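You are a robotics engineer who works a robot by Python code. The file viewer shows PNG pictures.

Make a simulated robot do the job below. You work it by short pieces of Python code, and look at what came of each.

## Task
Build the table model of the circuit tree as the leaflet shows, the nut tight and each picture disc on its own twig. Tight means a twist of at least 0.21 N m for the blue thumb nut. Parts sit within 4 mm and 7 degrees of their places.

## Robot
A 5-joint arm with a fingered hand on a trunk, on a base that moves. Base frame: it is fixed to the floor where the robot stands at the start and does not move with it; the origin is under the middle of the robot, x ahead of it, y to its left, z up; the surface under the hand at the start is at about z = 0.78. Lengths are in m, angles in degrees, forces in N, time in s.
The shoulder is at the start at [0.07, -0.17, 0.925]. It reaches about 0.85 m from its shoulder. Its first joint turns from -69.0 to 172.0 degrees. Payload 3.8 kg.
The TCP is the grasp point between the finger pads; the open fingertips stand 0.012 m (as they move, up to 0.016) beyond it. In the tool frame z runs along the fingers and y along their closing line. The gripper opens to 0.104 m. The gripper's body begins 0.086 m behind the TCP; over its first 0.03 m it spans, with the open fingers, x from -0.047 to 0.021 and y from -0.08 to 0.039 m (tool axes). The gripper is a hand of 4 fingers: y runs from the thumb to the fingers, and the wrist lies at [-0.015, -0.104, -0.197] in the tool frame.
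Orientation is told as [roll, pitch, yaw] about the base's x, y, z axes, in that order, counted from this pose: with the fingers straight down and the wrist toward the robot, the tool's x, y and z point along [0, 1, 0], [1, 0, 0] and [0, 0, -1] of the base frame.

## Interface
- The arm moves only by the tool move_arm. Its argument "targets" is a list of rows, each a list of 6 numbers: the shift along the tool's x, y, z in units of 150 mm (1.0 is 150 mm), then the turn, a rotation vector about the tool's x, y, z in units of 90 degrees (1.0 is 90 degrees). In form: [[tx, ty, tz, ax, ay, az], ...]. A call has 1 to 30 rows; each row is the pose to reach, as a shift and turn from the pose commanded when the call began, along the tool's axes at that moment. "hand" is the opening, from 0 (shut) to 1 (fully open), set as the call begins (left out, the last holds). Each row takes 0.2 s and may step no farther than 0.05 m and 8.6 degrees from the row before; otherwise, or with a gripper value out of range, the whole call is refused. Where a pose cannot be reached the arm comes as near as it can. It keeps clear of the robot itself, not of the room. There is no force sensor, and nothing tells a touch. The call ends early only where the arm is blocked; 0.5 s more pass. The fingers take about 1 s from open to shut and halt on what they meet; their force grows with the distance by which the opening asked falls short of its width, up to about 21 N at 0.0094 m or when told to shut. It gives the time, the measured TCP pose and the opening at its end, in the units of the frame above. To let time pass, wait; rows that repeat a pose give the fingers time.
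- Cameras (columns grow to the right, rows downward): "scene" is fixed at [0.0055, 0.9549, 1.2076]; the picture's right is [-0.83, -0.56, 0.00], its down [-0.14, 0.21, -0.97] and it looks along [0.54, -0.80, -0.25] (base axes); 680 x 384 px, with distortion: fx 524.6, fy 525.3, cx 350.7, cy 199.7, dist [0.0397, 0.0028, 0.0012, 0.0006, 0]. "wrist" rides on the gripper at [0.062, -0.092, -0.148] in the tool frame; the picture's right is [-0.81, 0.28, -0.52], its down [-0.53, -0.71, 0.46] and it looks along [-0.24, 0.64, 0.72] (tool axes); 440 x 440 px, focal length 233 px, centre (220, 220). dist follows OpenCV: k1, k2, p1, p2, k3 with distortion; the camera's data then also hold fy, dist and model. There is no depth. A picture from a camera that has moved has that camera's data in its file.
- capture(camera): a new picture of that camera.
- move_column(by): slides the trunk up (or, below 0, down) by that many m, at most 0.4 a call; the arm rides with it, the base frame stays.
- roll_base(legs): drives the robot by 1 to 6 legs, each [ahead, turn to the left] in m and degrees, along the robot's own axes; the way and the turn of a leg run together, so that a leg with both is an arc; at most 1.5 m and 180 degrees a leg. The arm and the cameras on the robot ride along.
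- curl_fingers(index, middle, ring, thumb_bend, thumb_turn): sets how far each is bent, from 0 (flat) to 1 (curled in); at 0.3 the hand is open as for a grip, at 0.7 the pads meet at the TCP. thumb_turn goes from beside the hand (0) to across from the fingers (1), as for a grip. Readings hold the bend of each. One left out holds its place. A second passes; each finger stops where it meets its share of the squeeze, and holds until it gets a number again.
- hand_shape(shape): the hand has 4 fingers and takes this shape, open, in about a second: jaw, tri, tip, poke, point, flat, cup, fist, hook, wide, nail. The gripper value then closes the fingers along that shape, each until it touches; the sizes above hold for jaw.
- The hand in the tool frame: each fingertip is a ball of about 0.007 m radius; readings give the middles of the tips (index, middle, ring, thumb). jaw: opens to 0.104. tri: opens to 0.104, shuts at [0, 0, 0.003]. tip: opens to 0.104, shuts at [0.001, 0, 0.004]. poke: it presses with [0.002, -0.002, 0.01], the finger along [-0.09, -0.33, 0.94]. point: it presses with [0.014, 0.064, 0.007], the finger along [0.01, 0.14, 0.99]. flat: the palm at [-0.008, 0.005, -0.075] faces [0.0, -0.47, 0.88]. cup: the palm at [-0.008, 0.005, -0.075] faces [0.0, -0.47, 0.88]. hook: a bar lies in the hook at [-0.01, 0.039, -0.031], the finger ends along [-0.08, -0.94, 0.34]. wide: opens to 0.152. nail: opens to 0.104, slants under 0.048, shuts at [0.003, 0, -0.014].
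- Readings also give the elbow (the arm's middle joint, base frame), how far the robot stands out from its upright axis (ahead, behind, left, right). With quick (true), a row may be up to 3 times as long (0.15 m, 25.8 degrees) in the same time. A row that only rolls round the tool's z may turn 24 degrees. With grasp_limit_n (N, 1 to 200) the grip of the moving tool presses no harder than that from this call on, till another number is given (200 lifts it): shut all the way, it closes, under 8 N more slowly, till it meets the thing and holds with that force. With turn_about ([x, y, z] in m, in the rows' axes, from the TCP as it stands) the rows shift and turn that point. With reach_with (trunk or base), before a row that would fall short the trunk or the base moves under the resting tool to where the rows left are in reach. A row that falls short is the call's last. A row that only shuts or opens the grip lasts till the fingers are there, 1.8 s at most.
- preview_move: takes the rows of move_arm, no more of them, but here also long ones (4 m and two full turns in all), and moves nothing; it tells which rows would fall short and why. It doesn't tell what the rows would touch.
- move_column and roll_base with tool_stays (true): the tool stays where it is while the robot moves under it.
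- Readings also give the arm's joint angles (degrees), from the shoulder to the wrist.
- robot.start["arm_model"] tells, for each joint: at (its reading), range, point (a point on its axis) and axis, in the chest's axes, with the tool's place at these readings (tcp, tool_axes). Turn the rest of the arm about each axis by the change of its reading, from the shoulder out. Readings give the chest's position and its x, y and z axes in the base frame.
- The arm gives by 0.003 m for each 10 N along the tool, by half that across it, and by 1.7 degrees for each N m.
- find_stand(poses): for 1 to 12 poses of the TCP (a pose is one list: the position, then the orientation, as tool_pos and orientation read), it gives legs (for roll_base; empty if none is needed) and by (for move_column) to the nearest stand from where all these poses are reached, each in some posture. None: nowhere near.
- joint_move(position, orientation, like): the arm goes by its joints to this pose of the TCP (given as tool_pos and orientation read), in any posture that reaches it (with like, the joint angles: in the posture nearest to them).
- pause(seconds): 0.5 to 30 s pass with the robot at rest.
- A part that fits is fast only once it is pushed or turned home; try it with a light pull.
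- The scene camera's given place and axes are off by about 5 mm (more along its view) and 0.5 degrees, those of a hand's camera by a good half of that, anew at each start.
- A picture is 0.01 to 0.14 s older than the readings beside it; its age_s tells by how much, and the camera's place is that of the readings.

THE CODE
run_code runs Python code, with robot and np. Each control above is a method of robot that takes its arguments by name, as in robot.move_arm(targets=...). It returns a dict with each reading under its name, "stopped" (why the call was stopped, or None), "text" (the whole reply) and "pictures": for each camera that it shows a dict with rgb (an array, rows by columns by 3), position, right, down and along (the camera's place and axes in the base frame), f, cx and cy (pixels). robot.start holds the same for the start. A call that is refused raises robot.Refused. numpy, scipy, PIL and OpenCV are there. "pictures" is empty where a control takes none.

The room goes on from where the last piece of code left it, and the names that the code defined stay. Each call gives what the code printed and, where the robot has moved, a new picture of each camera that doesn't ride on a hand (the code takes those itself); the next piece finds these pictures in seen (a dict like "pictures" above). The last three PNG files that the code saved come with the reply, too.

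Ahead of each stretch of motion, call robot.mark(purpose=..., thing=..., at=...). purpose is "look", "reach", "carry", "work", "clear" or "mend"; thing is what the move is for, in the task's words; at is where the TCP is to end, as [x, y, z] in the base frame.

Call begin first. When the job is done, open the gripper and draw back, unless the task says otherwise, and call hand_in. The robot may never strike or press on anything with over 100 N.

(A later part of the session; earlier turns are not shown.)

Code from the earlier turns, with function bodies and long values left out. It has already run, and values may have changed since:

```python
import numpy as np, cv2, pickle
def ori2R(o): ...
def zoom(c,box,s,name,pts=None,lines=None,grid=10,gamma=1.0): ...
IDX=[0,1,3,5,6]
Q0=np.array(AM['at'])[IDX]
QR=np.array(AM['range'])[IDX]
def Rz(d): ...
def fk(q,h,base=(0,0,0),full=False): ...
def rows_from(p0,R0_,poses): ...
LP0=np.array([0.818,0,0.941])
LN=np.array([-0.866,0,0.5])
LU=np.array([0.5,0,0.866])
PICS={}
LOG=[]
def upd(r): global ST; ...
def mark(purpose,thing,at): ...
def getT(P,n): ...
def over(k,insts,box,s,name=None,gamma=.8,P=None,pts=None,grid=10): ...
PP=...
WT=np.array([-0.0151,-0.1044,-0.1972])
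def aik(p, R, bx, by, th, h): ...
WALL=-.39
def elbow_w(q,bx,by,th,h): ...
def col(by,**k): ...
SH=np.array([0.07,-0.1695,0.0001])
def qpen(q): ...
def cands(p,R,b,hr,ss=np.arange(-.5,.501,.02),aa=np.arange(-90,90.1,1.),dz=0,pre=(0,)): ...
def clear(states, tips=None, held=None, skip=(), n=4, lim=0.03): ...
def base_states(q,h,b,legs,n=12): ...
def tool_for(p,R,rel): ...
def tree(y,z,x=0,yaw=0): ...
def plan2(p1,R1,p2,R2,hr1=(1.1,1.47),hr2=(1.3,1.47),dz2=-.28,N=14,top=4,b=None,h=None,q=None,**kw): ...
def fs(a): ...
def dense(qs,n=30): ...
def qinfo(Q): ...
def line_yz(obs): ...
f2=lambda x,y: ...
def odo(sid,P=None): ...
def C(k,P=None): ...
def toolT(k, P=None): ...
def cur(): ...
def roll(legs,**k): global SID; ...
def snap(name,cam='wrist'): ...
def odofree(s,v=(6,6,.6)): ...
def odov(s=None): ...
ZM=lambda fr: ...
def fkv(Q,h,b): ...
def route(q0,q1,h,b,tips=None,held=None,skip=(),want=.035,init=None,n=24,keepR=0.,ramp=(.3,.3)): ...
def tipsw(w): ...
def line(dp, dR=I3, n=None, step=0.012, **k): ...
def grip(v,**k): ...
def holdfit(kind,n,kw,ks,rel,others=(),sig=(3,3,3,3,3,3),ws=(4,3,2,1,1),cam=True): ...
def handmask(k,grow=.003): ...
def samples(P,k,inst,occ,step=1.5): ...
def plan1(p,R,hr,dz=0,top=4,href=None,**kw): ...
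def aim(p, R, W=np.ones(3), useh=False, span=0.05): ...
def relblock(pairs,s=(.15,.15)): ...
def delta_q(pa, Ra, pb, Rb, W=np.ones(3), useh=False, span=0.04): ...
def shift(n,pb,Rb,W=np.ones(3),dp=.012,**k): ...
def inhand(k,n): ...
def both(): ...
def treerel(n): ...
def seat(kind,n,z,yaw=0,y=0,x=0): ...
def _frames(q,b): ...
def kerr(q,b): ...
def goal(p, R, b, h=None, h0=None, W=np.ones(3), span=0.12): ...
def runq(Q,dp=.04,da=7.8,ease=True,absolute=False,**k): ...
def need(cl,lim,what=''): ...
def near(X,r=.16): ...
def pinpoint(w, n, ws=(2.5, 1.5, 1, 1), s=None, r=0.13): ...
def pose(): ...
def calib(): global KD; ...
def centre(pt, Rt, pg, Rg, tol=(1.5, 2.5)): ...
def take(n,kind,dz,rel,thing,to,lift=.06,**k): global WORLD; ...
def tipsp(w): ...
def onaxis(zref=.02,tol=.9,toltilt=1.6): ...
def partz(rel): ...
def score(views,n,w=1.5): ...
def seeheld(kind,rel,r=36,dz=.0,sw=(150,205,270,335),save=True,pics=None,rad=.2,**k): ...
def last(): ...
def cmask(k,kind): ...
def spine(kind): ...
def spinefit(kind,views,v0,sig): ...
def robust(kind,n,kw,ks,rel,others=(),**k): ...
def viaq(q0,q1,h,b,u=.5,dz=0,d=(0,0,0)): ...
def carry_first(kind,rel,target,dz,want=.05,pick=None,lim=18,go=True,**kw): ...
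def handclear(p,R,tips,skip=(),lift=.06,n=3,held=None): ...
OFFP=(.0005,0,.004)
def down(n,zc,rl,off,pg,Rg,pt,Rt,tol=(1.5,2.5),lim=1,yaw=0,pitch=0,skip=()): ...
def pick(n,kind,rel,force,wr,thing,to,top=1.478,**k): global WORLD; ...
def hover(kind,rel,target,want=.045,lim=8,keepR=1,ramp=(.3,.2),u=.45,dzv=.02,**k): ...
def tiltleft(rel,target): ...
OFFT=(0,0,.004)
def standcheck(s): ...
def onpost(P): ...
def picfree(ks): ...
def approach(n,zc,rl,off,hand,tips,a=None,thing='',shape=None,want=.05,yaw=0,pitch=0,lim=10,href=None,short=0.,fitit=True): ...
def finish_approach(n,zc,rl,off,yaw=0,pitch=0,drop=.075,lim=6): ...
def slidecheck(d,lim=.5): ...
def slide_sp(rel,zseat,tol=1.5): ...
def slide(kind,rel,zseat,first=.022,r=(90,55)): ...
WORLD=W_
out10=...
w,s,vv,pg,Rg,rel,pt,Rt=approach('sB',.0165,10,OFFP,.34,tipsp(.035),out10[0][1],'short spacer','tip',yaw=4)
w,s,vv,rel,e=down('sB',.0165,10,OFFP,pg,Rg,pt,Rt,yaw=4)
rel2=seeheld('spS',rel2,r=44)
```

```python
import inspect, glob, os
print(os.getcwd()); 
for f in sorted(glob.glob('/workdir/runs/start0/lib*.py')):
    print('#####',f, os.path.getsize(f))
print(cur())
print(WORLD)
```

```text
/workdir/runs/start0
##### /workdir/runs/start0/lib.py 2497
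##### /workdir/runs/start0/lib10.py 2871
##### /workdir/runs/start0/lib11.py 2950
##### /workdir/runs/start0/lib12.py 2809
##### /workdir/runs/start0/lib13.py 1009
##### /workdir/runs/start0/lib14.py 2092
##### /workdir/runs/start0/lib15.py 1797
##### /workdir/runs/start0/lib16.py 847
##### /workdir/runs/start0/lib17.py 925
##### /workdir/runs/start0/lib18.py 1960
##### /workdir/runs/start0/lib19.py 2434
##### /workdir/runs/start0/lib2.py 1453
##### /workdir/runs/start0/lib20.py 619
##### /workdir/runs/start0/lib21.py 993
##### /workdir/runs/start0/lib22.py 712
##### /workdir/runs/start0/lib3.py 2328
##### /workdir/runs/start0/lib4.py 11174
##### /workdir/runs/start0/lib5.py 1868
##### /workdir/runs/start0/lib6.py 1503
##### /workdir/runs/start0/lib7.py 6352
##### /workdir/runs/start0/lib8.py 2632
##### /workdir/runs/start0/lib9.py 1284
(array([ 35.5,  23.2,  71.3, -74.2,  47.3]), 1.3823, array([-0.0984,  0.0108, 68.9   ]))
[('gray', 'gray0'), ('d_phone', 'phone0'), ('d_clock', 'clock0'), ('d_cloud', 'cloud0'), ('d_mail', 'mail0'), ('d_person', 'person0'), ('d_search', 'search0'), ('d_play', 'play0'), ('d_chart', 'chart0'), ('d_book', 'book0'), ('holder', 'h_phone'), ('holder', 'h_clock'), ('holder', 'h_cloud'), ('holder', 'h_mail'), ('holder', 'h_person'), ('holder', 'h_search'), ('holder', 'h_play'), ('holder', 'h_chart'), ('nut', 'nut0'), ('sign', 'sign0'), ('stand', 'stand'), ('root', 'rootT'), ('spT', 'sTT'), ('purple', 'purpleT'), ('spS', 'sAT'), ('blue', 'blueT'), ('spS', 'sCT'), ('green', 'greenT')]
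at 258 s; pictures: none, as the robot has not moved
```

```python
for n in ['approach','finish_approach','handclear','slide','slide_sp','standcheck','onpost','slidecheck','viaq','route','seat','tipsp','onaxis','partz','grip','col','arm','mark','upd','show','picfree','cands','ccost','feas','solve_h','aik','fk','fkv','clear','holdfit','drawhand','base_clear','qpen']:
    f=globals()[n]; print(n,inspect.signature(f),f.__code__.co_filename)
print(QR, IDX, Q0); print(robot.start['arm_model'])
print(ST)
```

```text
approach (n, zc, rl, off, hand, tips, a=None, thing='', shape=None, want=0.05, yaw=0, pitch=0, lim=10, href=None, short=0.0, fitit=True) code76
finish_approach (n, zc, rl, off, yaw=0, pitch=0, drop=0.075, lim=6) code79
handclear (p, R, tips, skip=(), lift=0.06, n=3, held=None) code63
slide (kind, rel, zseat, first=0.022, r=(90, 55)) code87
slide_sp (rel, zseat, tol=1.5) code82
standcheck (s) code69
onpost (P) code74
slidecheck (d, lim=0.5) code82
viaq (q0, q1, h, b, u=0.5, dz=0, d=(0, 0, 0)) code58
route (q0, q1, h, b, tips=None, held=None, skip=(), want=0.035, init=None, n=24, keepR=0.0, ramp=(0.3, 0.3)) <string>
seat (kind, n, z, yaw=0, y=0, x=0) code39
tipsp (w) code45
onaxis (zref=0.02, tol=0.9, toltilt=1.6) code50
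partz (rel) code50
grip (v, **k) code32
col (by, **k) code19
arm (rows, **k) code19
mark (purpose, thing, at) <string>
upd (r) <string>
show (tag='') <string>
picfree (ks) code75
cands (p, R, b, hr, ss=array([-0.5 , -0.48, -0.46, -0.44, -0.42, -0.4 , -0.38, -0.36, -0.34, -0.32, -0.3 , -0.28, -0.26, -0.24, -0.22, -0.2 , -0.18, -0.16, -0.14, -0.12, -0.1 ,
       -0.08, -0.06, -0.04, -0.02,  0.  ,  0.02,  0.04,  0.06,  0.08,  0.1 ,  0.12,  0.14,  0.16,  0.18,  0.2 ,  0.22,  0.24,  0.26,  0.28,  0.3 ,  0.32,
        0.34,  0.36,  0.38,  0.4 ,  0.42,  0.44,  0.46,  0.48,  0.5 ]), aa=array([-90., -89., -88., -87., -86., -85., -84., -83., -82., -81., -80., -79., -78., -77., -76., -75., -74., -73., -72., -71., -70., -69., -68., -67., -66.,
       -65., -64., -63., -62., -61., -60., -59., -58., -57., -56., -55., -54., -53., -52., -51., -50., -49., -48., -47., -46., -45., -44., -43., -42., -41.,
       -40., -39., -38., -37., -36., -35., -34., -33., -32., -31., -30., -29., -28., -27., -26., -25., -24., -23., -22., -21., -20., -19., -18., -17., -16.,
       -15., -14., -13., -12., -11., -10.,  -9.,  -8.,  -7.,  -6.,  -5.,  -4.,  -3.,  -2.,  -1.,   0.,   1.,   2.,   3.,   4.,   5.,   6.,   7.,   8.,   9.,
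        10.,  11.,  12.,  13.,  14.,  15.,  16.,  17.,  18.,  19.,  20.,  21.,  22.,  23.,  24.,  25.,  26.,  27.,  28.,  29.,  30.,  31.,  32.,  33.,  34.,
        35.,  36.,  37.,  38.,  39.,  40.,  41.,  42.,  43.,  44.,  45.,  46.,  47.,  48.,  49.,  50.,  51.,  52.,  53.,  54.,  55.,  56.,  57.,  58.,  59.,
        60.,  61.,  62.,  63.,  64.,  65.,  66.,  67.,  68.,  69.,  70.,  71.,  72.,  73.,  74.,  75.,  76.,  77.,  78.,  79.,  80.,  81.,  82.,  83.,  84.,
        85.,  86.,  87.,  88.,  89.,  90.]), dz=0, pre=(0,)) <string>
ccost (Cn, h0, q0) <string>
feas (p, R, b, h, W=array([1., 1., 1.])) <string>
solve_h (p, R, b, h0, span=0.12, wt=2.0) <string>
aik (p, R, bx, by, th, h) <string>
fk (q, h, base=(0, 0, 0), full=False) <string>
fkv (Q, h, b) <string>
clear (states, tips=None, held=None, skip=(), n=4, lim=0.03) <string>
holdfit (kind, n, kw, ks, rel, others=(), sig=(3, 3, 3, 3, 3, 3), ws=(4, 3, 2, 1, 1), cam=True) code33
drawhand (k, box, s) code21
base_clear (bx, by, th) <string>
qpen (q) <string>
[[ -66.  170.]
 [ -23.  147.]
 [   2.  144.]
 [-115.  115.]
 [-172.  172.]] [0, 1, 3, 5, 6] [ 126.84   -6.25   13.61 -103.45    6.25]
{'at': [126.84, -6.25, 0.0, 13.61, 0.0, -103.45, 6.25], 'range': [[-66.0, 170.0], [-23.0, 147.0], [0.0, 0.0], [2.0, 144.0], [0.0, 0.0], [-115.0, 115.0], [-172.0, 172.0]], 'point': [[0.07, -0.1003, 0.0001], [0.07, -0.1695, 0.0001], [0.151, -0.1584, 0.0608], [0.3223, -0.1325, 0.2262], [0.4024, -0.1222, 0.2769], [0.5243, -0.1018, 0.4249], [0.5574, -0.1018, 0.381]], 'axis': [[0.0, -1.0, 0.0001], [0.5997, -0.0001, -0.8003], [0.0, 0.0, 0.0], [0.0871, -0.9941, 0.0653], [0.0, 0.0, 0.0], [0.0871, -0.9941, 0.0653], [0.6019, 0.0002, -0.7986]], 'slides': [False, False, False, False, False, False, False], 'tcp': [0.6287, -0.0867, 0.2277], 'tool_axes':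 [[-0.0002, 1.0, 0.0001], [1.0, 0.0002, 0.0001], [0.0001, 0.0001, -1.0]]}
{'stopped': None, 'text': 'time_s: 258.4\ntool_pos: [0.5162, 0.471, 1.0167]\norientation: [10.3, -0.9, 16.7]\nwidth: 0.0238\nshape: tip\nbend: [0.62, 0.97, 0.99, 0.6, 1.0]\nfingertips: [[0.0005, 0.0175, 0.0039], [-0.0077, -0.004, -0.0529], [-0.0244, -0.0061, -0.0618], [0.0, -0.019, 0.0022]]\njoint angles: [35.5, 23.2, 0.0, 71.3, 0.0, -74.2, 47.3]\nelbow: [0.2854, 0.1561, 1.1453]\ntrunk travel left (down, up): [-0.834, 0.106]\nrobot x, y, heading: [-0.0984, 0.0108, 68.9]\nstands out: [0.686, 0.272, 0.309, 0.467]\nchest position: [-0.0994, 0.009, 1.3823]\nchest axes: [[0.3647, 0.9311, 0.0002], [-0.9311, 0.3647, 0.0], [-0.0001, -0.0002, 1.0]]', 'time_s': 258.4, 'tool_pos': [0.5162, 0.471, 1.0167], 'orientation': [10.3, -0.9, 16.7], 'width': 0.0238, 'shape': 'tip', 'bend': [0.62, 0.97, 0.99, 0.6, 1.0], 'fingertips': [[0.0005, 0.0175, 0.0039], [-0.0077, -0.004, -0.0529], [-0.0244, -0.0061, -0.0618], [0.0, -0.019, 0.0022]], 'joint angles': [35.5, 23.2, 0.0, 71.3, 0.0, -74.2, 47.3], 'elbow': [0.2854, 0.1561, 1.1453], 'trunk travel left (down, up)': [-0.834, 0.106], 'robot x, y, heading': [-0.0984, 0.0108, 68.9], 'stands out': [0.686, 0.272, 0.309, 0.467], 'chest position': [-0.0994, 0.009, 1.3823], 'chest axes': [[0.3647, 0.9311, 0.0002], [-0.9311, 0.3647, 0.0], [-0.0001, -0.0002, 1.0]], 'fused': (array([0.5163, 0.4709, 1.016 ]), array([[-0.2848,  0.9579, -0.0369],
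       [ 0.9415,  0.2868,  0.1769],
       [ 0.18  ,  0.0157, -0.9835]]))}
at 258 s; pictures: none, as the robot has not moved
```

```python
w,s=both(); print(w,s)
zoom(PICS[s],(0,0,680,384),2,'a.png',grid=0)
zoom(PICS[w],(0,0,440,440),2,'b.png',grid=0)
print({k:round(v,2) for k,v in PP.items() if not k.startswith('pic_') and not k.startswith('odo') and k.split('.')[-1] not in('rx','ry') and not k.startswith('h_')})
print([k for k in PICS])
```

```text
W67 S67
{'a': 11.91, 'b': 6.33, 'root.h': 50.06, 'root.z0': 50.56, 'root.y1': 87.42, 'root.z1': 2.7, 'root.w': 6.01, 'root.t': 0.02, 'spT.h': 39.96, 'spS.h': 24.78, 'hub.h': 19.74, 'rod.w': 7.77, 'rod.z': 9.97, 'sock.h': 17.07, 'sock.a': 7.89, 'sock.b': 5.75, 'post.h': 244.07, 'post.a': 5.95, 'stud.h': 32.82, 'stud.r': 3.47, 'plate.x': -0.27, 'plate.t': 10.14, 'plate.a': 64.61, 'plate.b': 119.47, 'slot.x': -50.2, 'slot.a': 3.73, 'slot.ai': 3.74, 'slot.h': 11.38, 'slot.b': 63.1, 'slot.bi': 61.47, 'purpleL.y1': 154.56, 'purpleL.y2': 180.7, 'purpleL.z': 74.03, 'purpleR.y1': 162.25, 'purpleR.y2': 181.28, 'purpleR.z': 48.98, 'blueL.y1': 114.77, 'blueL.y2': 139.06, 'blueL.z': 54.31, 'blueR.y1': 113.26, 'blueR.y2': 138.99, 'blueR.z': 83.79, 'greenL.y1': 71.12, 'greenL.y2': 96.98, 'greenL.z': 78.96, 'greenR.y1': 71.47, 'greenR.y2': 97.42, 'greenR.z': 53.92, 'grayL.y1': 28.9, 'grayL.y2': 54.93, 'grayL.z': 58.91, 'grayR.y1': 44.77, 'grayR.y2': 55.23, 'grayR.z': 38.02, 'cam_wrist.x': 3.12, 'cam_wrist.y': 0.46, 'cam_wrist.z': 4.26, 'cam_wrist.rz': 0.14, 'cam_scene.x': 3.29, 'cam_scene.y': -0.53, 'cam_scene.z': 3.69, 'cam_scene.rz': 0.21, 'root0.x': 557.51, 'root0.y': -188.35, 'root0.z': 783.94, 'root0.rz': -2.22, 'purple0.x': 675.56, 'purple0.y': 48.23, 'purple0.z': 783.91, 'purple0.rz': -1.26, 'blue0.x': 614.39, 'blue0.y': 89.38,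 'blue0.z': 783.92, 'blue0.rz': -1.22, 'green0.x': 608.36, 'green0.y': -184.89, 'green0.z': 783.95, 'green0.rz': -1.28, 'gray0.x': 511.11, 'gray0.y': 7.51, 'gray0.z': 783.93, 'gray0.rz': -1.4, 'sA.x': 554.8, 'sA.y': -1.53, 'sA.z': 783.92, 'sA.rz': 10.96, 'stand.x': 514.54, 'stand.y': 472.6, 'stand.z': 793.76, 'stand.rz': 15.1, 'disc.t': 11.96, 'peg.a': 3.54, 'peg.h': 12.51, 'foot.a': 5.92, 'foot.h': 18.81, 'hold.a': 7.25, 'hold.h': 15.15, 'nut.r': 14.64, 'nut.h': 9.5, 'nut.ri': 4.1, 'sign.t': 4.23, 'sign.l': 120.16, 'sign.h': 27.46, 'd_phone.r': np.float64(21.49), 'phone0.x': 478.52, 'phone0.y': 202.39, 'phone0.z': 823.24, 'phone0.rz': -0.98, 'd_clock.r': np.float64(17.55), 'clock0.x': 476.56, 'clock0.y': 112.33, 'clock0.z': 819.22, 'clock0.rz': -2.23, 'd_cloud.r': np.float64(21.47), 'cloud0.x': 407.33, 'cloud0.y': 158.68, 'cloud0.z': 823.57, 'cloud0.rz': -1.22, 'd_mail.r': np.float64(21.15), 'mail0.x': 405.44, 'mail0.y': 68.59, 'mail0.z': 823.43, 'mail0.rz': -1.48, 'd_person.r': np.float64(17.3), 'person0.x': 403.65, 'person0.y': -21.36, 'person0.z': 819.22, 'person0.rz': -1.99, 'd_search.r': np.float64(17.45), 'search0.x': 401.74, 'search0.y': -111.67, 'search0.z': 819.9, 'search0.rz': -0.9, 'd_play.r': np.float64(17.2), 'play0.x': 474.71, 'play0.y': 22.22, 'play0.z': 818.73, 'play0.rz': -1.57, 'd_chart.r': np.float64(21.83), 'chart0.x': 472.68, 'chart0.y': -68.31, 'chart0.z': 823.01, 'chart0.rz': -1.17, 'd_book.r': np.float64(26.64), 'book0.x': 470.54, 'book0.y': -168.61, 'book0.z': 827.8, 'book0.rz': -0.97, 'sT.x': 391.66, 'sT.y': 230.4, 'sT.z': 783.93, 'sT.rz': 51.11, 'sB.x': 443.25, 'sB.y': -35.95, 'sB.z': 783.86, 'sB.rz': 76.98, 'sC.x': 450.64, 'sC.y': -258.85, 'sC.z': 783.99, 'sC.rz': -83.05, 'nut0.x': 558.75, 'nut0.y': 111.39, 'nut0.z': 788.42, 'nut0.rz': 0.02,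 'sign0.x': 397.5, 'sign0.y': -227.0, 'sign0.z': 790.0, 'sign0.rz': -1.2, 'leaf.d': -6.15, 'leaf.rz': 0.72, 'floor': 783.93, 'rim.x': 555.0, 'rim.y': 257.5, 'rim.z': 787.0, 'rim.rz': -1.1, 'held.x': 515.34, 'held.y': 472.18, 'held.z': 996.71, 'held.rz': 14.94, 'held9.x': 552.86, 'held9.y': -187.79, 'held9.z': 846.73, 'held9.rz': -2.69, 'held10.x': 517.8, 'held10.y': 474.29, 'held10.z': 1111.23, 'held10.rz': 15.19, 'rootT.x': 514.7, 'rootT.y': 472.67, 'rootT.z': 794.43, 'rootT.rz': 15.15, 'sTold.x': 391.56, 'sTold.y': 231.15, 'sTold.z': 783.96, 'sTold.rz': 50.93, 'ref.x': 520.09, 'ref.y': 469.21, 'ref.z': 1099.72, 'ref.rz': 16.16, 'sTT.x': 514.56, 'sTT.y': 472.58, 'sTT.z': 844.21, 'sTT.rz': 15.28, 'purpleT.x': 514.7, 'purpleT.y': 472.73, 'purpleT.z': 884.23, 'purpleT.rz': 15.38, 'sp_sA.h': 25.0, 'sp_sB.h': 25.0, 'sp_sC.h': 25.0, 'sAT.x': 514.5, 'sAT.y': 472.54, 'sAT.z': 905.12, 'sAT.rz': 15.19, 'blueT.x': 514.05, 'blueT.y': 472.49, 'blueT.z': 929.38, 'blueT.rz': 15.71, 'sh.x': 398.5, 'sh.y': -236.0, 'sh.z': 784.0, 'sh.rz': -1.3, 'sCT.x': 514.54, 'sCT.y': 472.6, 'sCT.z': 949.36, 'sCT.rz': 15.1, 'greenT.x': 514.54, 'greenT.y': 472.6, 'greenT.z': 974.26, 'greenT.rz': 15.1}
['S0', 'W0', 'W1', 'S1', 'W2', 'S2', 'W3', 'S3', 'W4', 'S4', 'W5', 'S5', 'S6', 'W6', 'W7', 'S7', 'W8', 'S8', 'W9', 'S9', 'W10', 'S10', 'W11', 'S11', 'W12', 'S12', 'W13', 'S13', 'W14', 'S14', 'W15', 'S15', 'W16', 'S16', 'W17', 'S17', 'W18', 'S18', 'W19', 'S19', 'W20', 'S20', 'W21', 'S21', 'W22', 'S22', 'W23', 'S23', 'W24', 'S24', 'W25', 'S25', 'W26', 'S26', 'W27', 'S27', 'W28', 'S28', 'W29', 'S29', 'W30', 'S30', 'W31', 'S31', 'W32', 'S32', 'W33', 'S33', 'W34', 'S34', 'W35', 'S35', 'W36', 'S36', 'W37', 'S37', 'W38', 'S38', 'W39', 'S39', 'W40', 'S40', 'W41', 'S41', 'W42', 'S42', 'W43', 'S43', 'W44', 'S44', 'W45',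 'S45', 'W46', 'S46', 'W47', 'S47', 'W48', 'S48', 'W49', 'S49', 'W50', 'S50', 'W51', 'S51', 'W52', 'S52', 'W53', 'S53', 'W54', 'S54', 'W55', 'S55', 'W56', 'S56', 'W57', 'S57', 'W58', 'S58', 'W59', 'S59', 'W60', 'S60', 'W61', 'S61', 'W62', 'S62', 'W63', 'S63', 'W64', 'S64', 'W65', 'S65', 'W66', 'S66', 'W67', 'S67']
at 258 s; pictures: a.png, b.png
```

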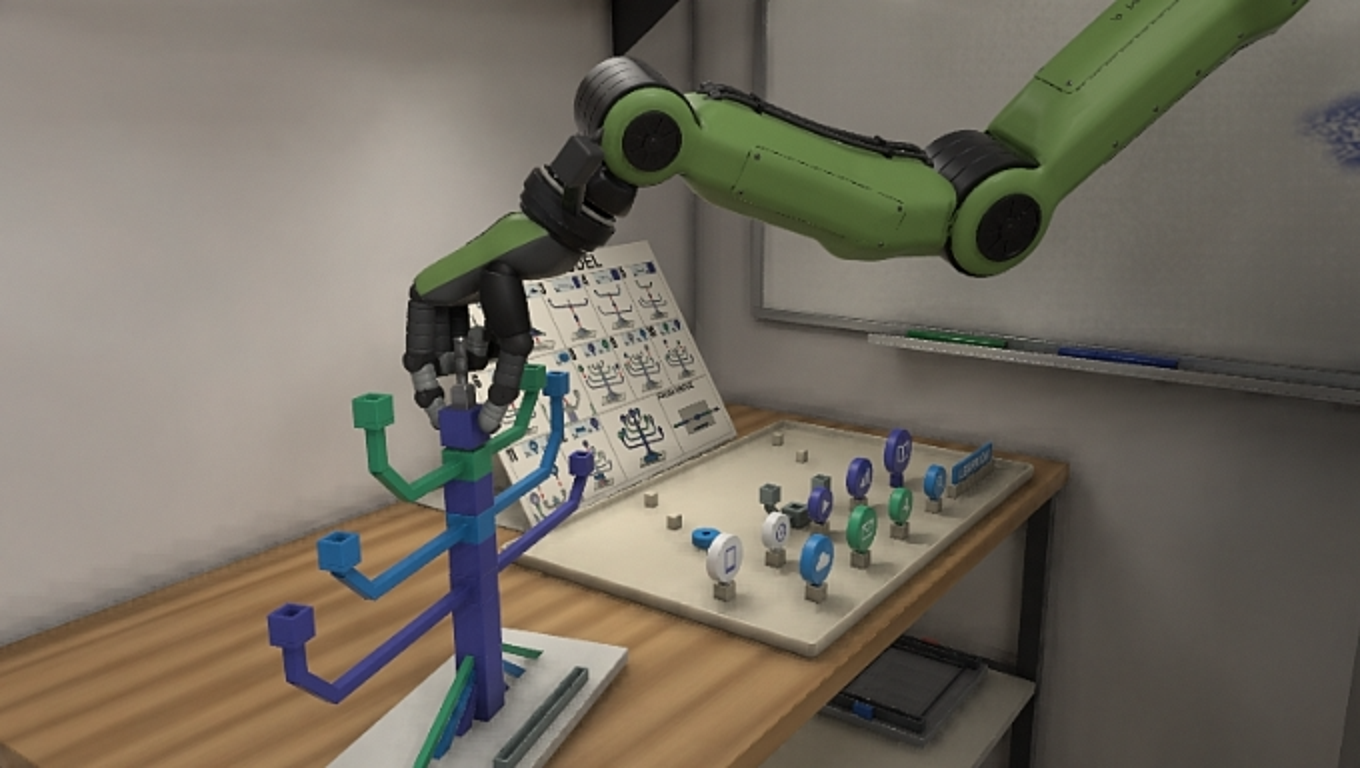

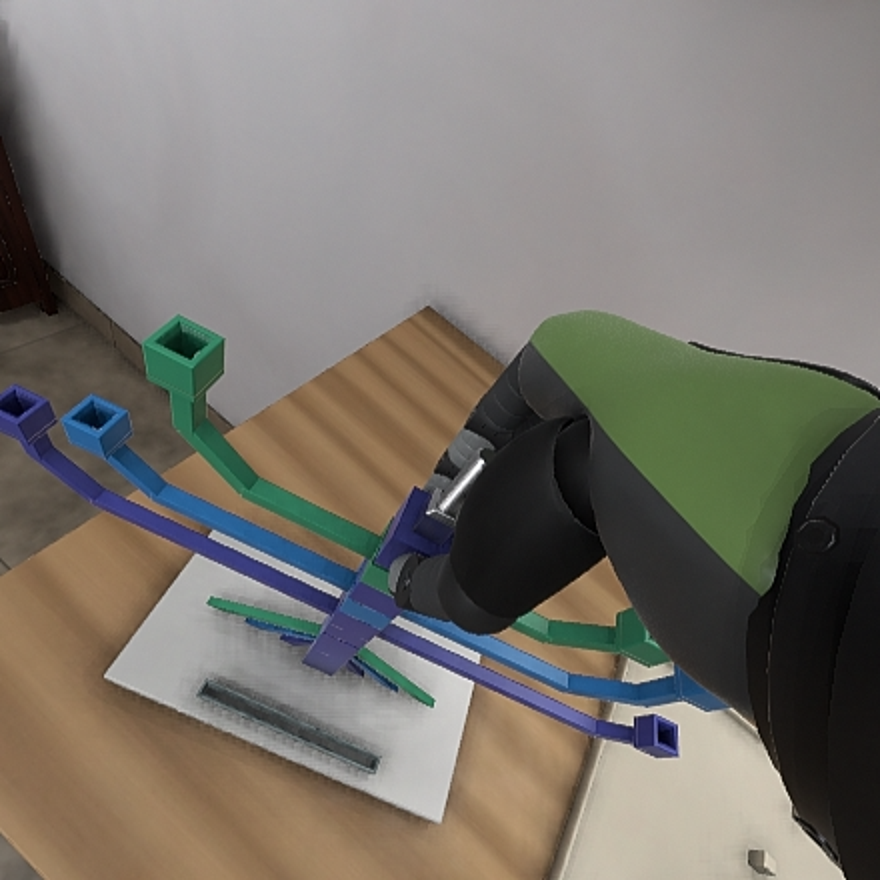

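```python
mark('carry','short spacer',pose()[0]-[0,0,.002]); col(-.002)
mark('clear','short spacer',pose()[0]+[0,0,.097]); grip(.40); seat('spS','sBT',.2004)
print(WORLD[-1], ST['fingertips'])
pt,Rt=pose()
print(handclear(pt,Rt,ST['fingertips'],lift=.097,n=5))
```

```text
col t 259.1 p [0.5156, 0.4725, 1.0138] o [10.6, -0.8, 16.7] w 0.024 q [ 35.4  23.1  70.9 -73.6  47.3] h 1.3823 base [-0.0984, 0.0108, 68.9] stop None
arm t 260.4 p [0.5156, 0.4718, 1.0134] o [10.4, -0.8, 16.8] w 0.0413 q [ 35.4  23.1  70.8 -73.6  47.3] h 1.3823 base [-0.0984, 0.0108, 68.9] stop None
   tips [[0.0001, 0.0269, 0.0039], [-0.0079, -0.0034, -0.0479], [0.0002, -0.0277, 0.002]]
('spS', 'sBT') [[0.0001, 0.0269, 0.0039], [-0.0079, -0.0034, -0.0479], [-0.0247, -0.0075, -0.0556], [0.0002, -0.0277, 0.002]]
[('middle-stand', 7.0), ('thumb-sBT', 7.1), ('index-sBT', 9.7), ('thumb-stand', 13.0), ('thumb-greenT', 14.7)]
at 260 s; pictures: scene
```

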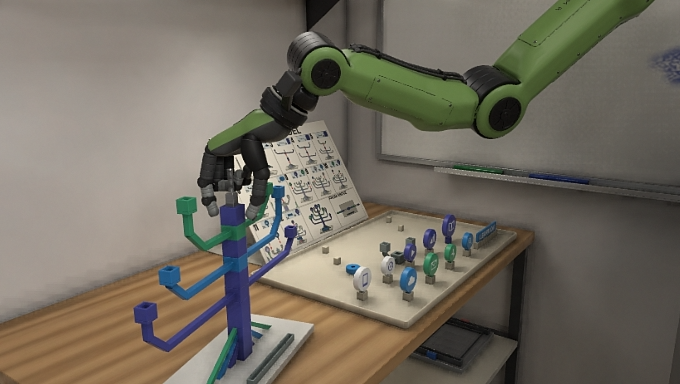

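```python
import time
def grasp(n,zc,roll,yaw=0,off=(0,0,.006),pitch=0):
    zc=np.array([0,0,zc]) if np.isscalar(zc) else np.array(zc,float)
    p,R=getT(PP,n); Rt=R@Rz(yaw)@ori2R([roll,pitch,0]); pt=p+R@zc-Rt@np.array(off)
    return pt,Rt,(Rt.T@(p-pt),Rt.T@R)
print(np.abs(Rz(30)@ori2R([10,5,0])-ori2R([10,5,30])).max())
tgt=tree(0,.288,yaw=180)
opts={'rod180':((0,-.0285,.010),180,OFFT),'rod0':((0,-.0285,.010),0,OFFT),'tall-90':((0,.055,.050),-90,OFFP),'tall+90':((0,.055,.050),90,OFFP),'short-90':((0,-.055,.030),-90,OFFP),'short+90':((0,-.055,.030),90,OFFP)}
RES={}
for nm,(zc,yw,off) in opts.items():
    for rl in(-20,0,20):
        t0=time.time(); pg,Rg,rel=grasp('gray0',zc,rl,yaw=yw,off=off); p2,R2=tool_for(*tgt,rel)
        print(nm,rl,end=': '); o=plan2(pg,Rg,p2,R2,hr1=(1.15,1.42),hr2=(1.25,1.48),dz2=-.07,top=1,h=1.4,N=10); RES[nm,rl]=o
        if not o: print()
```

```text
2.220446049250313e-16
rod180 -20: no stand

rod180 0: no stand

rod180 20: 39.4 leg 0/0.20/-50 at (0.04 0.15 19) h1.39 q[32, 10, 33, -107, -161] -> leg 0/-0.06/42 at (-0.00 0.11 61) h1.39 q[24, 15, 109, -95, 51]
rod0 -20: 
rod0 0: 
rod0 20: 
tall-90 -20: 
tall-90 0: 
tall-90 20: 
tall+90 -20: 
tall+90 0: 
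tall+90 20: 
short-90 -20: 
short-90 0: 
short-90 20: 14.8 leg 0/0.00/-11 at (-0.10 0.01 58) h1.40 q[-7, 34, 74, -91, 153] -> leg 0/0.10/48 at (-0.08 0.11 106) h1.45 q[-52, 86, 34, 71, 99]
short+90 -20: 
short+90 0: 18.7 leg 0/0.00/17 at (-0.10 0.01 86) h1.37 q[-54, 52, 37, 55, 50] -> leg 0/0.06/16 at (-0.10 0.07 102) h1.45 q[51, 54, 23, -111, 124]
short+90 20: 20.2 leg 0/0.00/4 at (-0.10 0.01 73) h1.25 q[-63, 75, 47, 69, 73] -> leg 0/0.00/35 at (-0.10 0.01 108) h1.47 q[40, 54, 31, -104, 142]
at 260 s; pictures: none, as the robot has not moved
```

```python
def allstands(p,R,hr,xs=np.arange(-.3,.046,.023),ys=np.arange(0,.661,.03),ths=np.arange(-40,181,2.),dz=0,mg=4):
    X,Y,T=[v.ravel() for v in np.meshgrid(xs,ys,ths,indexing='ij')]; Wp=p+R@WT; t=np.radians(T)
    d=np.hypot(Wp[0]-X-SH[0]*np.cos(t)+SH[1]*np.sin(t),Wp[1]-Y-SH[0]*np.sin(t)-SH[1]*np.cos(t)); k=d<.62; X,Y,T=X[k],Y[k],T[k]
    hs=np.arange(hr[0],hr[1]+1e-6,.02); q,e,m=aik(p,R,X[:,None],Y[:,None],T[:,None],hs[None])
    i,j=np.nonzero((e[:,1:]*e[:,:-1]<=0)&(m[:,1:]>0)&(m[:,:-1]>0)); h=hs[j]+.02*e[i,j]/(e[i,j]-e[i,j+1])
    i2,j2=np.nonzero((np.abs(e)<.25)&(m>0)); i=np.r_[i,i2]; h=np.r_[h,hs[j2]]
    X,Y,T=X[i],Y[i],T[i]; q,e,m=aik(p,R,X,Y,T,h); E=elbow_w(q,X,Y,T,h)
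    k=(m>mg)&(E[:,1]>WALL+.13)&((E[:,2]+dz>.96)|(E[:,0]<.24))
    return np.c_[np.zeros((len(X),3)),X,Y,T,h,q][k]
def scost(A,b,h,q):
    return np.hypot(A[:,3]-b[0],A[:,4]-b[1])/.12+np.abs(A[:,5]-b[2])/30+np.abs(A[:,6]-h)*10+np.abs(A[:,7:]-q).max(1)/40+qpen(A[:,7:].copy())
def fs2(a): return '(%.2f %.2f %.0f) h%.2f q%s'%(*a[3:7],np.round(a[7:]).astype(int).tolist())
q0,h0,b0=cur(); ALL={}
for nm,(zc,yw,off) in opts.items():
    for rl in(-40,-30,-20,-10,0,10,20,30,40):
        pg,Rg,rel=grasp('gray0',zc,rl,yaw=yw,off=off); p2,R2=tool_for(*tgt,rel)
        A=allstands(pg,Rg,(1.1,1.44),ys=np.arange(0,.4,.03)); B=allstands(p2,R2,(1.2,1.48),dz=-.07) if len(A) else []
        if not len(A) or not len(B): continue
        c1=scost(A,b0,1.4,q0); best=(1e9,)
        for i in np.argsort(c1)[:60]:
            c2=scost(B,A[i,3:6],A[i,6]+.08,A[i,7:]); j=c2.argmin()
            if c1[i]+c2[j]<best[0]: best=(c1[i]+c2[j],A[i],B[j])
        ALL[nm,rl]=best; print(nm,rl,len(A),len(B),round(best[0],1),fs2(best[1]),'->',fs2(best[2]))
```

```text
rod180 0 2 1431 45.4 (0.05 0.03 2) h1.34 q[41, -11, 31, -109, -167] -> (-0.07 0.57 2) h1.42 q[26, -8, 105, -95, -12]
rod180 10 4 1089 22.9 (0.05 0.39 4) h1.30 q[41, 23, 32, -110, 168] -> (-0.07 0.39 22) h1.38 q[28, -4, 110, -100, 11]
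rod180 20 10 805 38.3 (0.05 0.12 20) h1.40 q[34, 8, 28, -103, -159] -> (-0.12 0.27 20) h1.48 q[33, -13, 74, -68, 15]
rod180 30 15 548 20.5 (0.05 0.27 24) h1.39 q[28, 22, 26, -99, -163] -> (-0.02 0.18 32) h1.47 q[21, -13, 92, -68, 27]
rod180 40 18 562 37.7 (0.05 0.15 34) h1.38 q[25, 18, 34, -110, -146] -> (0.02 0.09 42) h1.43 q[21, -12, 98, -67, 40]
rod0 -40 4472 39 10.0 (-0.09 0.00 82) h1.40 q[-26, 41, 68, -75, 77] -> (-0.00 0.03 114) h1.47 q[-51, 78, 37, 84, -5]
rod0 -30 4701 4 12.0 (-0.09 0.00 76) h1.40 q[-26, 43, 74, -70, 79] -> (0.02 0.00 116) h1.46 q[-53, 84, 40, 81, 6]
tall-90 -40 45 38 14.9 (0.05 0.33 34) h1.42 q[19, 30, 36, -103, 89] -> (0.05 0.00 48) h1.36 q[33, -14, 107, -89, -69]
tall-90 -30 136 14 16.3 (-0.02 0.27 38) h1.41 q[23, 31, 36, -101, 96] -> (-0.28 0.15 88) h1.48 q[-44, 85, 40, 38, 53]
tall-90 -20 291 8 16.0 (-0.07 0.15 46) h1.41 q[27, 28, 35, -99, 109] -> (-0.25 0.15 92) h1.48 q[-49, 84, 32, 51, 62]
tall-90 -10 468 1 16.1 (-0.12 0.09 52) h1.40 q[28, 30, 36, -96, 118] -> (-0.23 0.39 72) h1.48 q[-54, 89, 37, 66, 57]
tall-90 0 759 1 16.4 (-0.14 0.06 56) h1.40 q[24, 32, 42, -94, 127] -> (-0.18 0.12 96) h1.46 q[-50, 86, 27, 68, 79]
tall-90 10 1112 1 16.2 (-0.12 0.03 60) h1.41 q[12, 31, 59, -97, 141] -> (-0.12 0.03 104) h1.46 q[-53, 86, 28, 71, 91]
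tall-90 20 1707 6 16.5 (-0.12 0.03 64) h1.40 q[2, 34, 69, -96, 153] -> (-0.12 0.15 96) h1.46 q[-54, 85, 29, 82, 90]
tall-90 30 1964 5 15.4 (-0.21 0.06 68) h1.39 q[3, 41, 52, -80, 158] -> (-0.05 0.06 104) h1.46 q[-51, 83, 31, 83, 101]
tall-90 40 2214 21 16.6 (-0.30 0.18 66) h1.34 q[3, 50, 36, -59, 159] -> (-0.02 0.12 98) h1.47 q[-50, 82, 39, 86, 104]
tall+90 -40 2179 2 16.9 (-0.09 0.03 58) h1.39 q[-30, 45, 85, -6, -3] -> (-0.16 0.66 58) h1.46 q[35, 63, 23, -107, 58]
tall+90 -30 2125 8 13.9 (-0.09 0.03 64) h1.39 q[-39, 55, 84, -2, 17] -> (-0.18 0.63 54) h1.48 q[37, 58, 31, -106, 67]
tall+90 -20 2021 21 13.1 (-0.09 0.03 66) h1.37 q[-48, 66, 85, 4, 36] -> (-0.23 0.57 58) h1.44 q[42, 60, 33, -105, 72]
tall+90 -10 1627 90 10.6 (-0.07 0.03 74) h1.40 q[-52, 62, 75, 16, 44] -> (-0.25 0.51 58) h1.47 q[42, 55, 36, -101, 84]
tall+90 0 1025 180 11.9 (-0.09 0.00 88) h1.40 q[-53, 57, 53, 38, 57] -> (-0.25 0.33 68) h1.48 q[41, 51, 41, -103, 101]
tall+90 10 514 203 11.9 (-0.07 0.00 98) h1.39 q[-54, 50, 37, 56, 64] -> (-0.23 0.15 84) h1.48 q[41, 54, 35, -100, 118]
tall+90 20 247 264 13.0 (-0.02 0.00 102) h1.38 q[-56, 46, 36, 64, 69] -> (-0.21 0.06 92) h1.47 q[37, 55, 38, -99, 130]
tall+90 30 102 441 14.6 (-0.00 0.00 102) h1.35 q[-59, 48, 37, 72, 76] -> (-0.21 0.00 100) h1.44 q[34, 60, 37, -96, 139]
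tall+90 40 50 647 15.9 (-0.07 0.00 86) h1.23 q[-59, 72, 37, 87, 93] -> (-0.30 0.06 98) h1.32 q[35, 72, 39, -92, 133]
short-90 -40 99 215 11.3 (0.05 0.18 36) h1.42 q[19, 28, 34, -103, 92] -> (0.02 0.06 50) h1.48 q[25, -13, 88, -62, -69]
short-90 -30 257 61 10.1 (0.02 0.06 42) h1.44 q[21, 22, 37, -101, 107] -> (0.05 0.00 52) h1.44 q[38, -14, 78, -71, -59]
short-90 -20 434 5 15.2 (-0.07 0.03 46) h1.39 q[26, 28, 38, -102, 110] -> (-0.28 0.24 92) h1.46 q[-46, 85, 34, 48, 62]
short-90 -10 687 3 15.0 (-0.12 0.03 48) h1.38 q[25, 31, 40, -96, 115] -> (-0.16 0.03 112) h1.46 q[-50, 84, 29, 49, 83]
short-90 0 1020 7 14.7 (-0.14 0.06 50) h1.41 q[21, 33, 36, -83, 122] -> (-0.14 0.06 110) h1.47 q[-49, 84, 29, 57, 87]
short-90 10 1542 9 15.4 (-0.16 0.06 52) h1.40 q[14, 35, 45, -80, 131] -> (-0.16 0.21 98) h1.46 q[-52, 85, 32, 70, 86]
short-90 20 2310 8 13.5 (-0.09 0.03 56) h1.39 q[-8, 35, 77, -92, 152] -> (-0.07 0.09 108) h1.47 q[-48, 83, 35, 69, 99]
short-90 30 2836 24 13.8 (-0.21 0.03 64) h1.39 q[0, 41, 49, -71, 157] -> (-0.02 0.09 108) h1.47 q[-47, 83, 39, 72, 105]
short-90 40 2923 55 15.4 (-0.30 0.09 64) h1.32 q[3, 50, 38, -59, 158] -> (0.02 0.09 114) h1.48 q[-49, 76, 36, 79, 108]
short+90 -30 1829 2 17.8 (-0.09 0.00 60) h1.38 q[-41, 54, 77, 9, 13] -> (-0.23 0.66 62) h1.42 q[40, 62, 29, -111, 68]
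short+90 -20 1712 9 14.1 (-0.07 0.03 60) h1.37 q[-50, 61, 78, 15, 27] -> (-0.25 0.66 58) h1.45 q[41, 57, 31, -103, 76]
short+90 -10 1253 47 12.5 (-0.09 0.00 74) h1.39 q[-52, 58, 60, 31, 40] -> (-0.28 0.63 56) h1.47 q[40, 53, 37, -100, 84]
short+90 0 586 47 14.1 (-0.07 0.00 88) h1.40 q[-53, 48, 39, 51, 47] -> (-0.30 0.48 66) h1.44 q[42, 54, 39, -101, 97]
short+90 10 168 82 14.4 (-0.00 0.00 96) h1.41 q[-56, 39, 37, 59, 51] -> (-0.18 0.15 92) h1.48 q[41, 51, 34, -104, 127]
short+90 20 21 166 15.8 (0.05 0.00 102) h1.39 q[-60, 34, 36, 67, 57] -> (-0.16 0.09 98) h1.48 q[36, 51, 39, -103, 138]
short+90 40 2 471 22.0 (-0.09 0.00 72) h1.14 q[-60, 82, 35, 97, 91] -> (-0.16 0.00 112) h1.40 q[28, 63, 40, -100, 153]
at 260 s; pictures: none, as the robot has not moved
```

```python
zc=(0,-.0552,.030)
for rl in(-26,-30,-34,-38):
    pg,Rg,rel=grasp('gray0',zc,rl,yaw=-90,off=OFFP); p2,R2=tool_for(*tree(0,.29,yaw=180),rel)
    B=allstands(p2,R2,(1.3,1.48),xs=np.arange(-.2,.046,.015),ys=np.arange(0,.4,.02),dz=-.07); 
    A=allstands(pg,Rg,(1.25,1.44),xs=np.arange(-.2,.046,.015),ys=np.arange(0,.4,.02))
    print(rl,len(A),len(B))
    pa=qpen(A[:,7:].copy()); pb=qpen(B[:,7:].copy())
    for i in np.argsort(pa+np.hypot(A[:,3]+.098,A[:,4]-.011)*5)[:4]: print('   pick',round(pa[i],1),fs2(A[i]))
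    for i in np.argsort(pb+np.hypot(B[:,3]+.0,B[:,4]-.05)*5)[:4]: print('   place',round(pb[i],1),fs2(B[i]))
    print('   clear pick',handclear(pg,Rg,tipsp(.032),n=4))
    pp_,Rp_=tool_for(*tree(0,.2254,yaw=180),rel); print('   clear place',handclear(pp_,Rp_,tipsp(.028),n=4))
```

```text
-26 569 2
   pick 0.0 (-0.02 0.08 42) h1.42 q[22, 26, 37, -100, 106]
   pick 0.0 (-0.03 0.12 40) h1.40 q[23, 29, 38, -100, 102]
   pick 0.0 (-0.02 0.12 40) h1.42 q[21, 28, 37, -98, 103]
   pick 0.0 (-0.00 0.10 40) h1.42 q[19, 25, 42, -101, 105]
   place 5.2 (-0.20 0.00 114) h1.47 q[-47, 82, 29, 34, 71]
   place 5.8 (-0.20 0.00 116) h1.47 q[-48, 80, 26, 36, 71]
   clear pick [('index-gray0', 7.4), ('thumb-gray0', 8.5), ('ring-chart0', 11.5), ('middle-gray0', 20.4)]
   clear place [('index-greenT', -1.0), ('thumb-stand', 12.7), ('middle-greenT', 18.4), ('ring-greenT', 29.5)]
-30 426 40
   pick 0.0 (0.01 0.10 40) h1.43 q[21, 25, 37, -101, 103]
   pick 0.1 (0.01 0.10 40) h1.43 q[20, 25, 38, -101, 103]
   pick 0.0 (0.01 0.14 38) h1.43 q[19, 27, 38, -99, 100]
   pick 0.0 (-0.00 0.18 36) h1.41 q[20, 30, 39, -100, 96]
   place 0.3 (0.04 0.00 52) h1.40 q[41, -14, 80, -77, -58]
   place 0.3 (0.04 0.00 52) h1.38 q[43, -14, 81, -80, -58]
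   place 0.4 (0.04 0.00 52) h1.38 q[43, -14, 81, -80, -58]
   place 0.4 (0.04 0.00 52) h1.36 q[45, -14, 82, -83, -58]
   clear pick [('index-gray0', 7.4), ('thumb-gray0', 8.5), ('ring-chart0', 14.4), ('middle-gray0', 20.1)]
   clear place [('index-greenT', -1.5), ('thumb-stand', 13.5), ('middle-greenT', 18.0)]
-34 312 109
   pick 0.1 (0.03 0.18 36) h1.42 q[19, 28, 36, -100, 95]
   pick 0.0 (0.04 0.20 34) h1.43 q[16, 28, 40, -100, 95]
   pick 0.0 (0.01 0.22 34) h1.40 q[20, 32, 38, -101, 91]
   pick 0.0 (0.03 0.22 34) h1.41 q[18, 30, 36, -98, 92]
   place 0.0 (0.03 0.02 52) h1.38 q[39, -12, 87, -79, -61]
   place 0.0 (0.03 0.02 52) h1.36 q[41, -13, 88, -82, -61]
   place 0.0 (0.03 0.02 52) h1.40 q[38, -12, 86, -76, -61]
   place 0.0 (0.03 0.02 52) h1.38 q[40, -12, 87, -79, -61]
   clear pick [('index-gray0', 7.4), ('thumb-gray0', 8.5), ('ring-chart0', 17.2), ('middle-gray0', 19.7)]
   clear place [('index-greenT', -1.9), ('thumb-stand', 14.4), ('middle-greenT', 17.5)]
-38 189 216
   pick 0.0 (0.04 0.26 32) h1.40 q[18, 32, 36, -100, 87]
   pick 0.0 (0.04 0.30 30) h1.39 q[18, 35, 36, -99, 83]
   pick 0.0 (0.04 0.34 28) h1.37 q[18, 38, 36, -99, 80]
   pick 0.7 (0.04 0.18 36) h1.42 q[19, 28, 35, -102, 93]
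   place 0.0 (0.01 0.06 50) h1.33 q[40, -12, 97, -88, -65]
   place 0.0 (0.01 0.06 50) h1.32 q[41, -12, 97, -89, -64]
   place 0.0 (0.01 0.06 50) h1.30 q[43, -13, 98, -91, -64]
   place 0.0 (0.01 0.06 50) h1.34 q[39, -12, 97, -86, -65]
   clear pick [('index-gray0', 7.4), ('thumb-gray0', 8.5), ('middle-gray0', 19.3), ('ring-chart0', 20.0)]
   clear place [('index-greenT', -2.3), ('thumb-stand', 15.4), ('middle-greenT', 17.0)]
at 260 s; pictures: none, as the robot has not moved
```

```python
zc=(0,-.0552,.031); out=[]
for rl in(-29,-31,-33,-35,-37,-40):
    pg,Rg,rel=grasp('gray0',zc,rl,yaw=-90,off=OFFP); p2,R2=tool_for(*tree(0,.27,yaw=180),rel)
    A=allstands(pg,Rg,(1.25,1.48),xs=np.arange(-.03,.046,.0075),ys=np.arange(0,.2,.01),ths=np.arange(20,60,1.))
    pa=qpen(A[:,7:].copy()); o=np.argsort(pa+A[:,4]*20); sel=[]
    for i in o:
        if all(np.hypot(*(A[i,3:5]-A[j,3:5]))>.012 for j in sel): sel.append(i)
        if len(sel)>=25: break
    best=[]
    for i in sel:
        C2=cands(p2,R2,A[i,3:6],(1.25,1.47),ss=np.arange(-.2,.101,.01),aa=np.arange(-10,50.1,.5),dz=-.05)
        if len(C2):
            c=np.abs(C2[:,1])/.15+qpen(C2[:,7:].copy())+np.abs(C2[:,6]-1.44)*10; j=c.argmin(); best.append((pa[i]+c[j],A[i],C2[j]))
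    best.sort(key=lambda t:t[0])
    for c,a,b in best[:3]: print(rl,round(c,1),fs2(a),'->',fs(b))
pg,Rg,rel=grasp('gray0',zc,-33,yaw=-90,off=OFFP)
for dz in(0,4,8,12):
    pp_,Rp_=tool_for(*tree(0,.2254+dz/1000,yaw=180),rel); print(dz,[handclear(pp_,Rp_,tipsp(w_),n=2) for w_ in(.014,.024)])
```

```text
-29 1.7 (0.04 0.02 44) h1.46 q[19, 19, 38, -101, 112] -> leg 0/-0.01/4 at (0.04 0.01 48) h1.43 q[38, -17, 74, -70, -62]
-29 1.9 (0.04 0.01 45) h1.46 q[21, 19, 35, -100, 112] -> leg 0/0.01/4 at (0.04 0.02 50) h1.41 q[37, -16, 81, -75, -61]
-29 2.0 (0.04 0.04 43) h1.45 q[19, 20, 38, -101, 110] -> leg 0/0.01/4 at (0.04 0.05 47) h1.41 q[34, -18, 86, -78, -64]
-31 1.1 (0.04 0.02 44) h1.46 q[21, 19, 35, -101, 110] -> leg 0/-0.01/6 at (0.04 0.01 50) h1.43 q[36, -15, 79, -70, -61]
-31 1.4 (0.04 0.04 43) h1.45 q[20, 20, 36, -101, 109] -> leg 0/0.01/7 at (0.04 0.05 50) h1.39 q[34, -15, 91, -81, -62]
-31 1.5 (0.04 0.00 45) h1.45 q[23, 19, 33, -102, 111] -> leg 0/0.01/8 at (0.04 0.01 52) h1.43 q[36, -13, 80, -70, -60]
-33 1.2 (0.04 0.03 43) h1.45 q[21, 20, 35, -103, 108] -> leg 0/-0.01/9 at (0.04 0.02 52) h1.43 q[33, -13, 84, -71, -62]
-33 1.2 (0.04 0.05 42) h1.45 q[20, 20, 36, -102, 107] -> leg 0/-0.01/8 at (0.04 0.04 50) h1.43 q[31, -14, 87, -72, -64]
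-33 1.5 (0.04 0.07 41) h1.45 q[20, 21, 36, -101, 105] -> leg 0/-0.01/8 at (0.04 0.06 48) h1.41 q[30, -16, 92, -77, -66]
-35 1.6 (0.04 0.07 41) h1.44 q[21, 22, 35, -103, 104] -> leg 0/-0.01/9 at (0.04 0.06 50) h1.43 q[27, -14, 93, -73, -66]
-35 1.7 (0.04 0.04 42) h1.44 q[21, 20, 37, -106, 106] -> leg 0/-0.01/11 at (0.04 0.03 53) h1.44 q[30, -12, 87, -69, -63]
-35 1.8 (0.04 0.05 42) h1.43 q[22, 21, 35, -104, 105] -> leg 0/0.00/10 at (0.04 0.05 52) h1.43 q[29, -13, 91, -72, -64]
-37 1.8 (0.04 0.08 40) h1.43 q[21, 22, 37, -106, 101] -> leg 0/-0.01/11 at (0.04 0.07 51) h1.43 q[25, -13, 97, -73, -67]
-37 2.0 (0.04 0.06 41) h1.43 q[22, 21, 36, -106, 103] -> leg 0/-0.01/12 at (0.04 0.05 53) h1.44 q[26, -11, 92, -69, -65]
-37 2.1 (0.04 0.11 39) h1.43 q[20, 24, 35, -103, 99] -> leg 0/-0.01/11 at (0.04 0.10 50) h1.35 q[29, -13, 108, -89, -66]
-40 2.6 (0.04 0.10 39) h1.42 q[21, 24, 37, -108, 97] -> leg 0/-0.01/12 at (0.04 0.09 50) h1.44 q[20, -13, 100, -70, -70]
-40 2.8 (0.04 0.08 40) h1.42 q[22, 23, 36, -108, 99] -> leg 0/-0.01/14 at (0.04 0.07 54) h1.44 q[22, -10, 99, -69, -66]
-40 3.0 (0.04 0.13 38) h1.42 q[20, 25, 35, -106, 95] -> leg 0/-0.01/10 at (0.04 0.12 48) h1.39 q[22, -14, 110, -81, -71]
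0 [[('index-greenT', 2.6), ('thumb-stand', 17.7)], [('index-greenT', -0.3), ('thumb-stand', 15.2)]]
4 [[('index-greenT', 5.4), ('thumb-stand', 18.6)], [('index-greenT', 3.0), ('thumb-stand', 16.0)]]
8 [[('index-greenT', 8.6), ('thumb-stand', 19.9)], [('index-greenT', 5.5), ('thumb-stand', 16.7)]]
12 [[('index-greenT', 11.6), ('thumb-stand', 21.0)], [('index-greenT', 8.7), ('thumb-stand', 18.1)]]
at 260 s; pictures: none, as the robot has not moved
```

```python
B=np.array([l['robot x, y, heading'] for l in LOG]); print(np.unique(B.round(2),axis=0)[-8:])
Qs=np.array([np.array(l['joint angles'])[IDX] for l in LOG]); print(np.unique(Qs[Qs[:,1]<0].round(),axis=0))
def legs3(b,x,y,th,back=None,share=0.):
    d=np.array([x-b[0],y-b[1]]); L=np.linalg.norm(d); a=np.degrees(np.arctan2(d[1],d[0])); w=lambda t:(t+180)%360-180
    if back is None: back=abs(w(a+180-b[2]))+abs(w(th-a-180))<abs(w(a-b[2]))+abs(w(th-a))
    if back: a=w(a+180); L=-L
    a=b[2]+w(a-b[2]); t2=th-a; arc_=2*t2*share; t1=a-arc_/2-b[2]; t3=th-(b[2]+t1+arc_)
    return [(s,t) for s,t in[(0,t1),(L/np.sinc(arc_/360),arc_),(0,t3)] if abs(s)>1e-4 or abs(t)>.3]
q,h,b=cur()
for sp in[(.035,.08,40.5),(.038,.06,41.5)]:
  for sh in(0,1):
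    lg=legs3(b,*sp,share=sh); print(np.round(lg,3).tolist(),clear(base_states(q,1.478,b,lg),lim=.1))
print(LP0,LN,LU)
```

```text
[[-0.08  0.07 50.  ]
 [-0.08  0.07 52.8 ]
 [-0.08  0.07 52.9 ]
 [-0.04  0.14 62.5 ]
 [-0.03  0.16 66.5 ]
 [ 0.   -0.   -0.  ]
 [ 0.04  0.16 45.5 ]
 [ 0.05  0.16 45.4 ]]
[[  58.   -6.   78. -100.  -56.]
 [ 115.  -11.   25.  -72.  -43.]
 [ 117.  -11.   15.  -62.  -45.]
 [ 127.   -6.   14. -104.    6.]]
[[0.0, -41.482], [0.15, 0.0], [0.0, 13.082]] [('index-stand', 36.3, '0/35'), ('thumb-stand', 36.8, '0/35'), ('arm-shelf', 40.7, '7/35'), ('wrist-shelf', 40.7, '7/35')]
[[0.0, -54.565], [0.152, 26.165]] [('index-stand', 36.3, '0/23'), ('thumb-stand', 36.8, '0/23'), ('arm-shelf', 40.7, '5/23'), ('wrist-shelf', 40.7, '5/23')]
[[0.0, -49.065], [0.145, 0.0], [0.0, 21.665]] [('index-stand', 36.3, '0/35'), ('thumb-stand', 36.8, '0/35'), ('arm-shelf', 40.7, '6/35'), ('wrist-shelf', 40.7, '6/35')]
[[0.0, -70.731], [0.149, 43.331]] [('palm-wall', -88.1, '11/23'), ('ring-wall', -83.0, '11/23'), ('index-wall', -71.7, '11/23'), ('middle-wall', -71.0, '11/23')]
[0.818 0.    0.941] [-0.866  0.     0.5  ] [0.5   0.    0.866]
at 260 s; pictures: none, as the robot has not moved
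```

```python
def tryq(way,n=28):
    q,h,b=cur(); Q=dense([q]+[np.array(x,float) for x in way],30); P=[fk(x,h,b) for x in Q]; idx=np.linspace(0,len(P)-1,n+1).astype(int)[1:]
    return robot.preview_move(targets=rows_from(*P[0],[P[i] for i in idx]))['text']
for way in([[21,22,35,-103,104]],[[27,-14,93,-73,-66]],[[33,-13,84,-71,-62]],[[37,-14,100,-88,-66]],[[40,-13,88,-82,-61]],[[22,-10,99,-69,-66]],[[20,-13,100,-70,-70]]):
    print(way,tryq(way)[:260])
```

```text
[[21, 22, 35, -103, 104]] every row is in reach
fingertips at the last pose, as now bent (base frame): [[0.384, 0.096, 0.759], [0.391, 0.134, 0.806], [0.381, 0.133, 0.822], [0.361, 0.146, 0.76]]
[[27, -14, 93, -73, -66]] would fall short: row 28 (row 28: the arm would meet the robot's body; short by 0.013 m and 4.0 degrees; the last pose is in reach with the trunk moved by -0.3 m; with reach_with the robot looks for a place from which the rows are in reach)
fingertips at the l
[[33, -13, 84, -71, -62]] every row is in reach
fingertips at the last pose, as now bent (base frame): [[0.186, 0.645, 1.047], [0.184, 0.607, 1.095], [0.194, 0.61, 1.111], [0.214, 0.597, 1.049]]
[[37, -14, 100, -88, -66]] every row is in reach
fingertips at the last pose, as now bent (base frame): [[0.186, 0.619, 1.155], [0.184, 0.579, 1.201], [0.193, 0.582, 1.218], [0.217, 0.573, 1.156]]
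[[40, -13, 88, -82, -61]] every row is in reach
fingertips at the last pose, as now bent (base frame): [[0.192, 0.649, 1.122], [0.19, 0.611, 1.17], [0.2, 0.614, 1.186], [0.22, 0.601, 1.124]]
[[22, -10, 99, -69, -66]] every row is in reach
fingertips at the last pose, as now bent (base frame): [[0.219, 0.59, 1.042], [0.211, 0.549, 1.086], [0.219, 0.55, 1.103], [0.245, 0.542, 1.043]]
[[20, -13, 100, -70, -70]] would fall short: row 28 (row 28: the arm would meet the robot's body; short by 0.019 m and 7.0 degrees; no clear posture reaches the last pose from here; it does with the base -0.1 m ahead and 0.0 to the left and the trunk moved by -0.15; with reach_with the
at 260 s; pictures: scene
```

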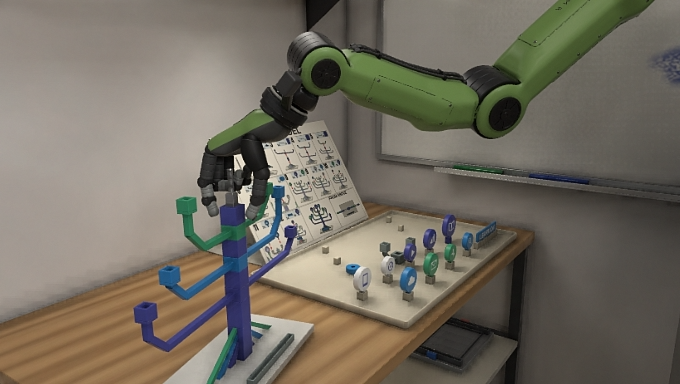

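```python
SELF={}
for j1 in(-20,0,10,20,25,30,35,40,50):
    lo,hi=-23,10
    for _ in range(5):
        mid=(lo+hi)/2
        if tryq([[j1,20,90,-70,0],[j1,mid,90,-70,-60]],n=16).startswith('every'): hi=mid
        else: lo=mid
    SELF[j1]=round(hi,1)
print(SELF)
```

```text
{-20: -0.3, 0: -9.6, 10: -9.6, 20: -9.6, 25: -11.7, 30: -13.7, 35: -14.8, 40: -15.8, 50: -18.9}
at 260 s; pictures: scene
```

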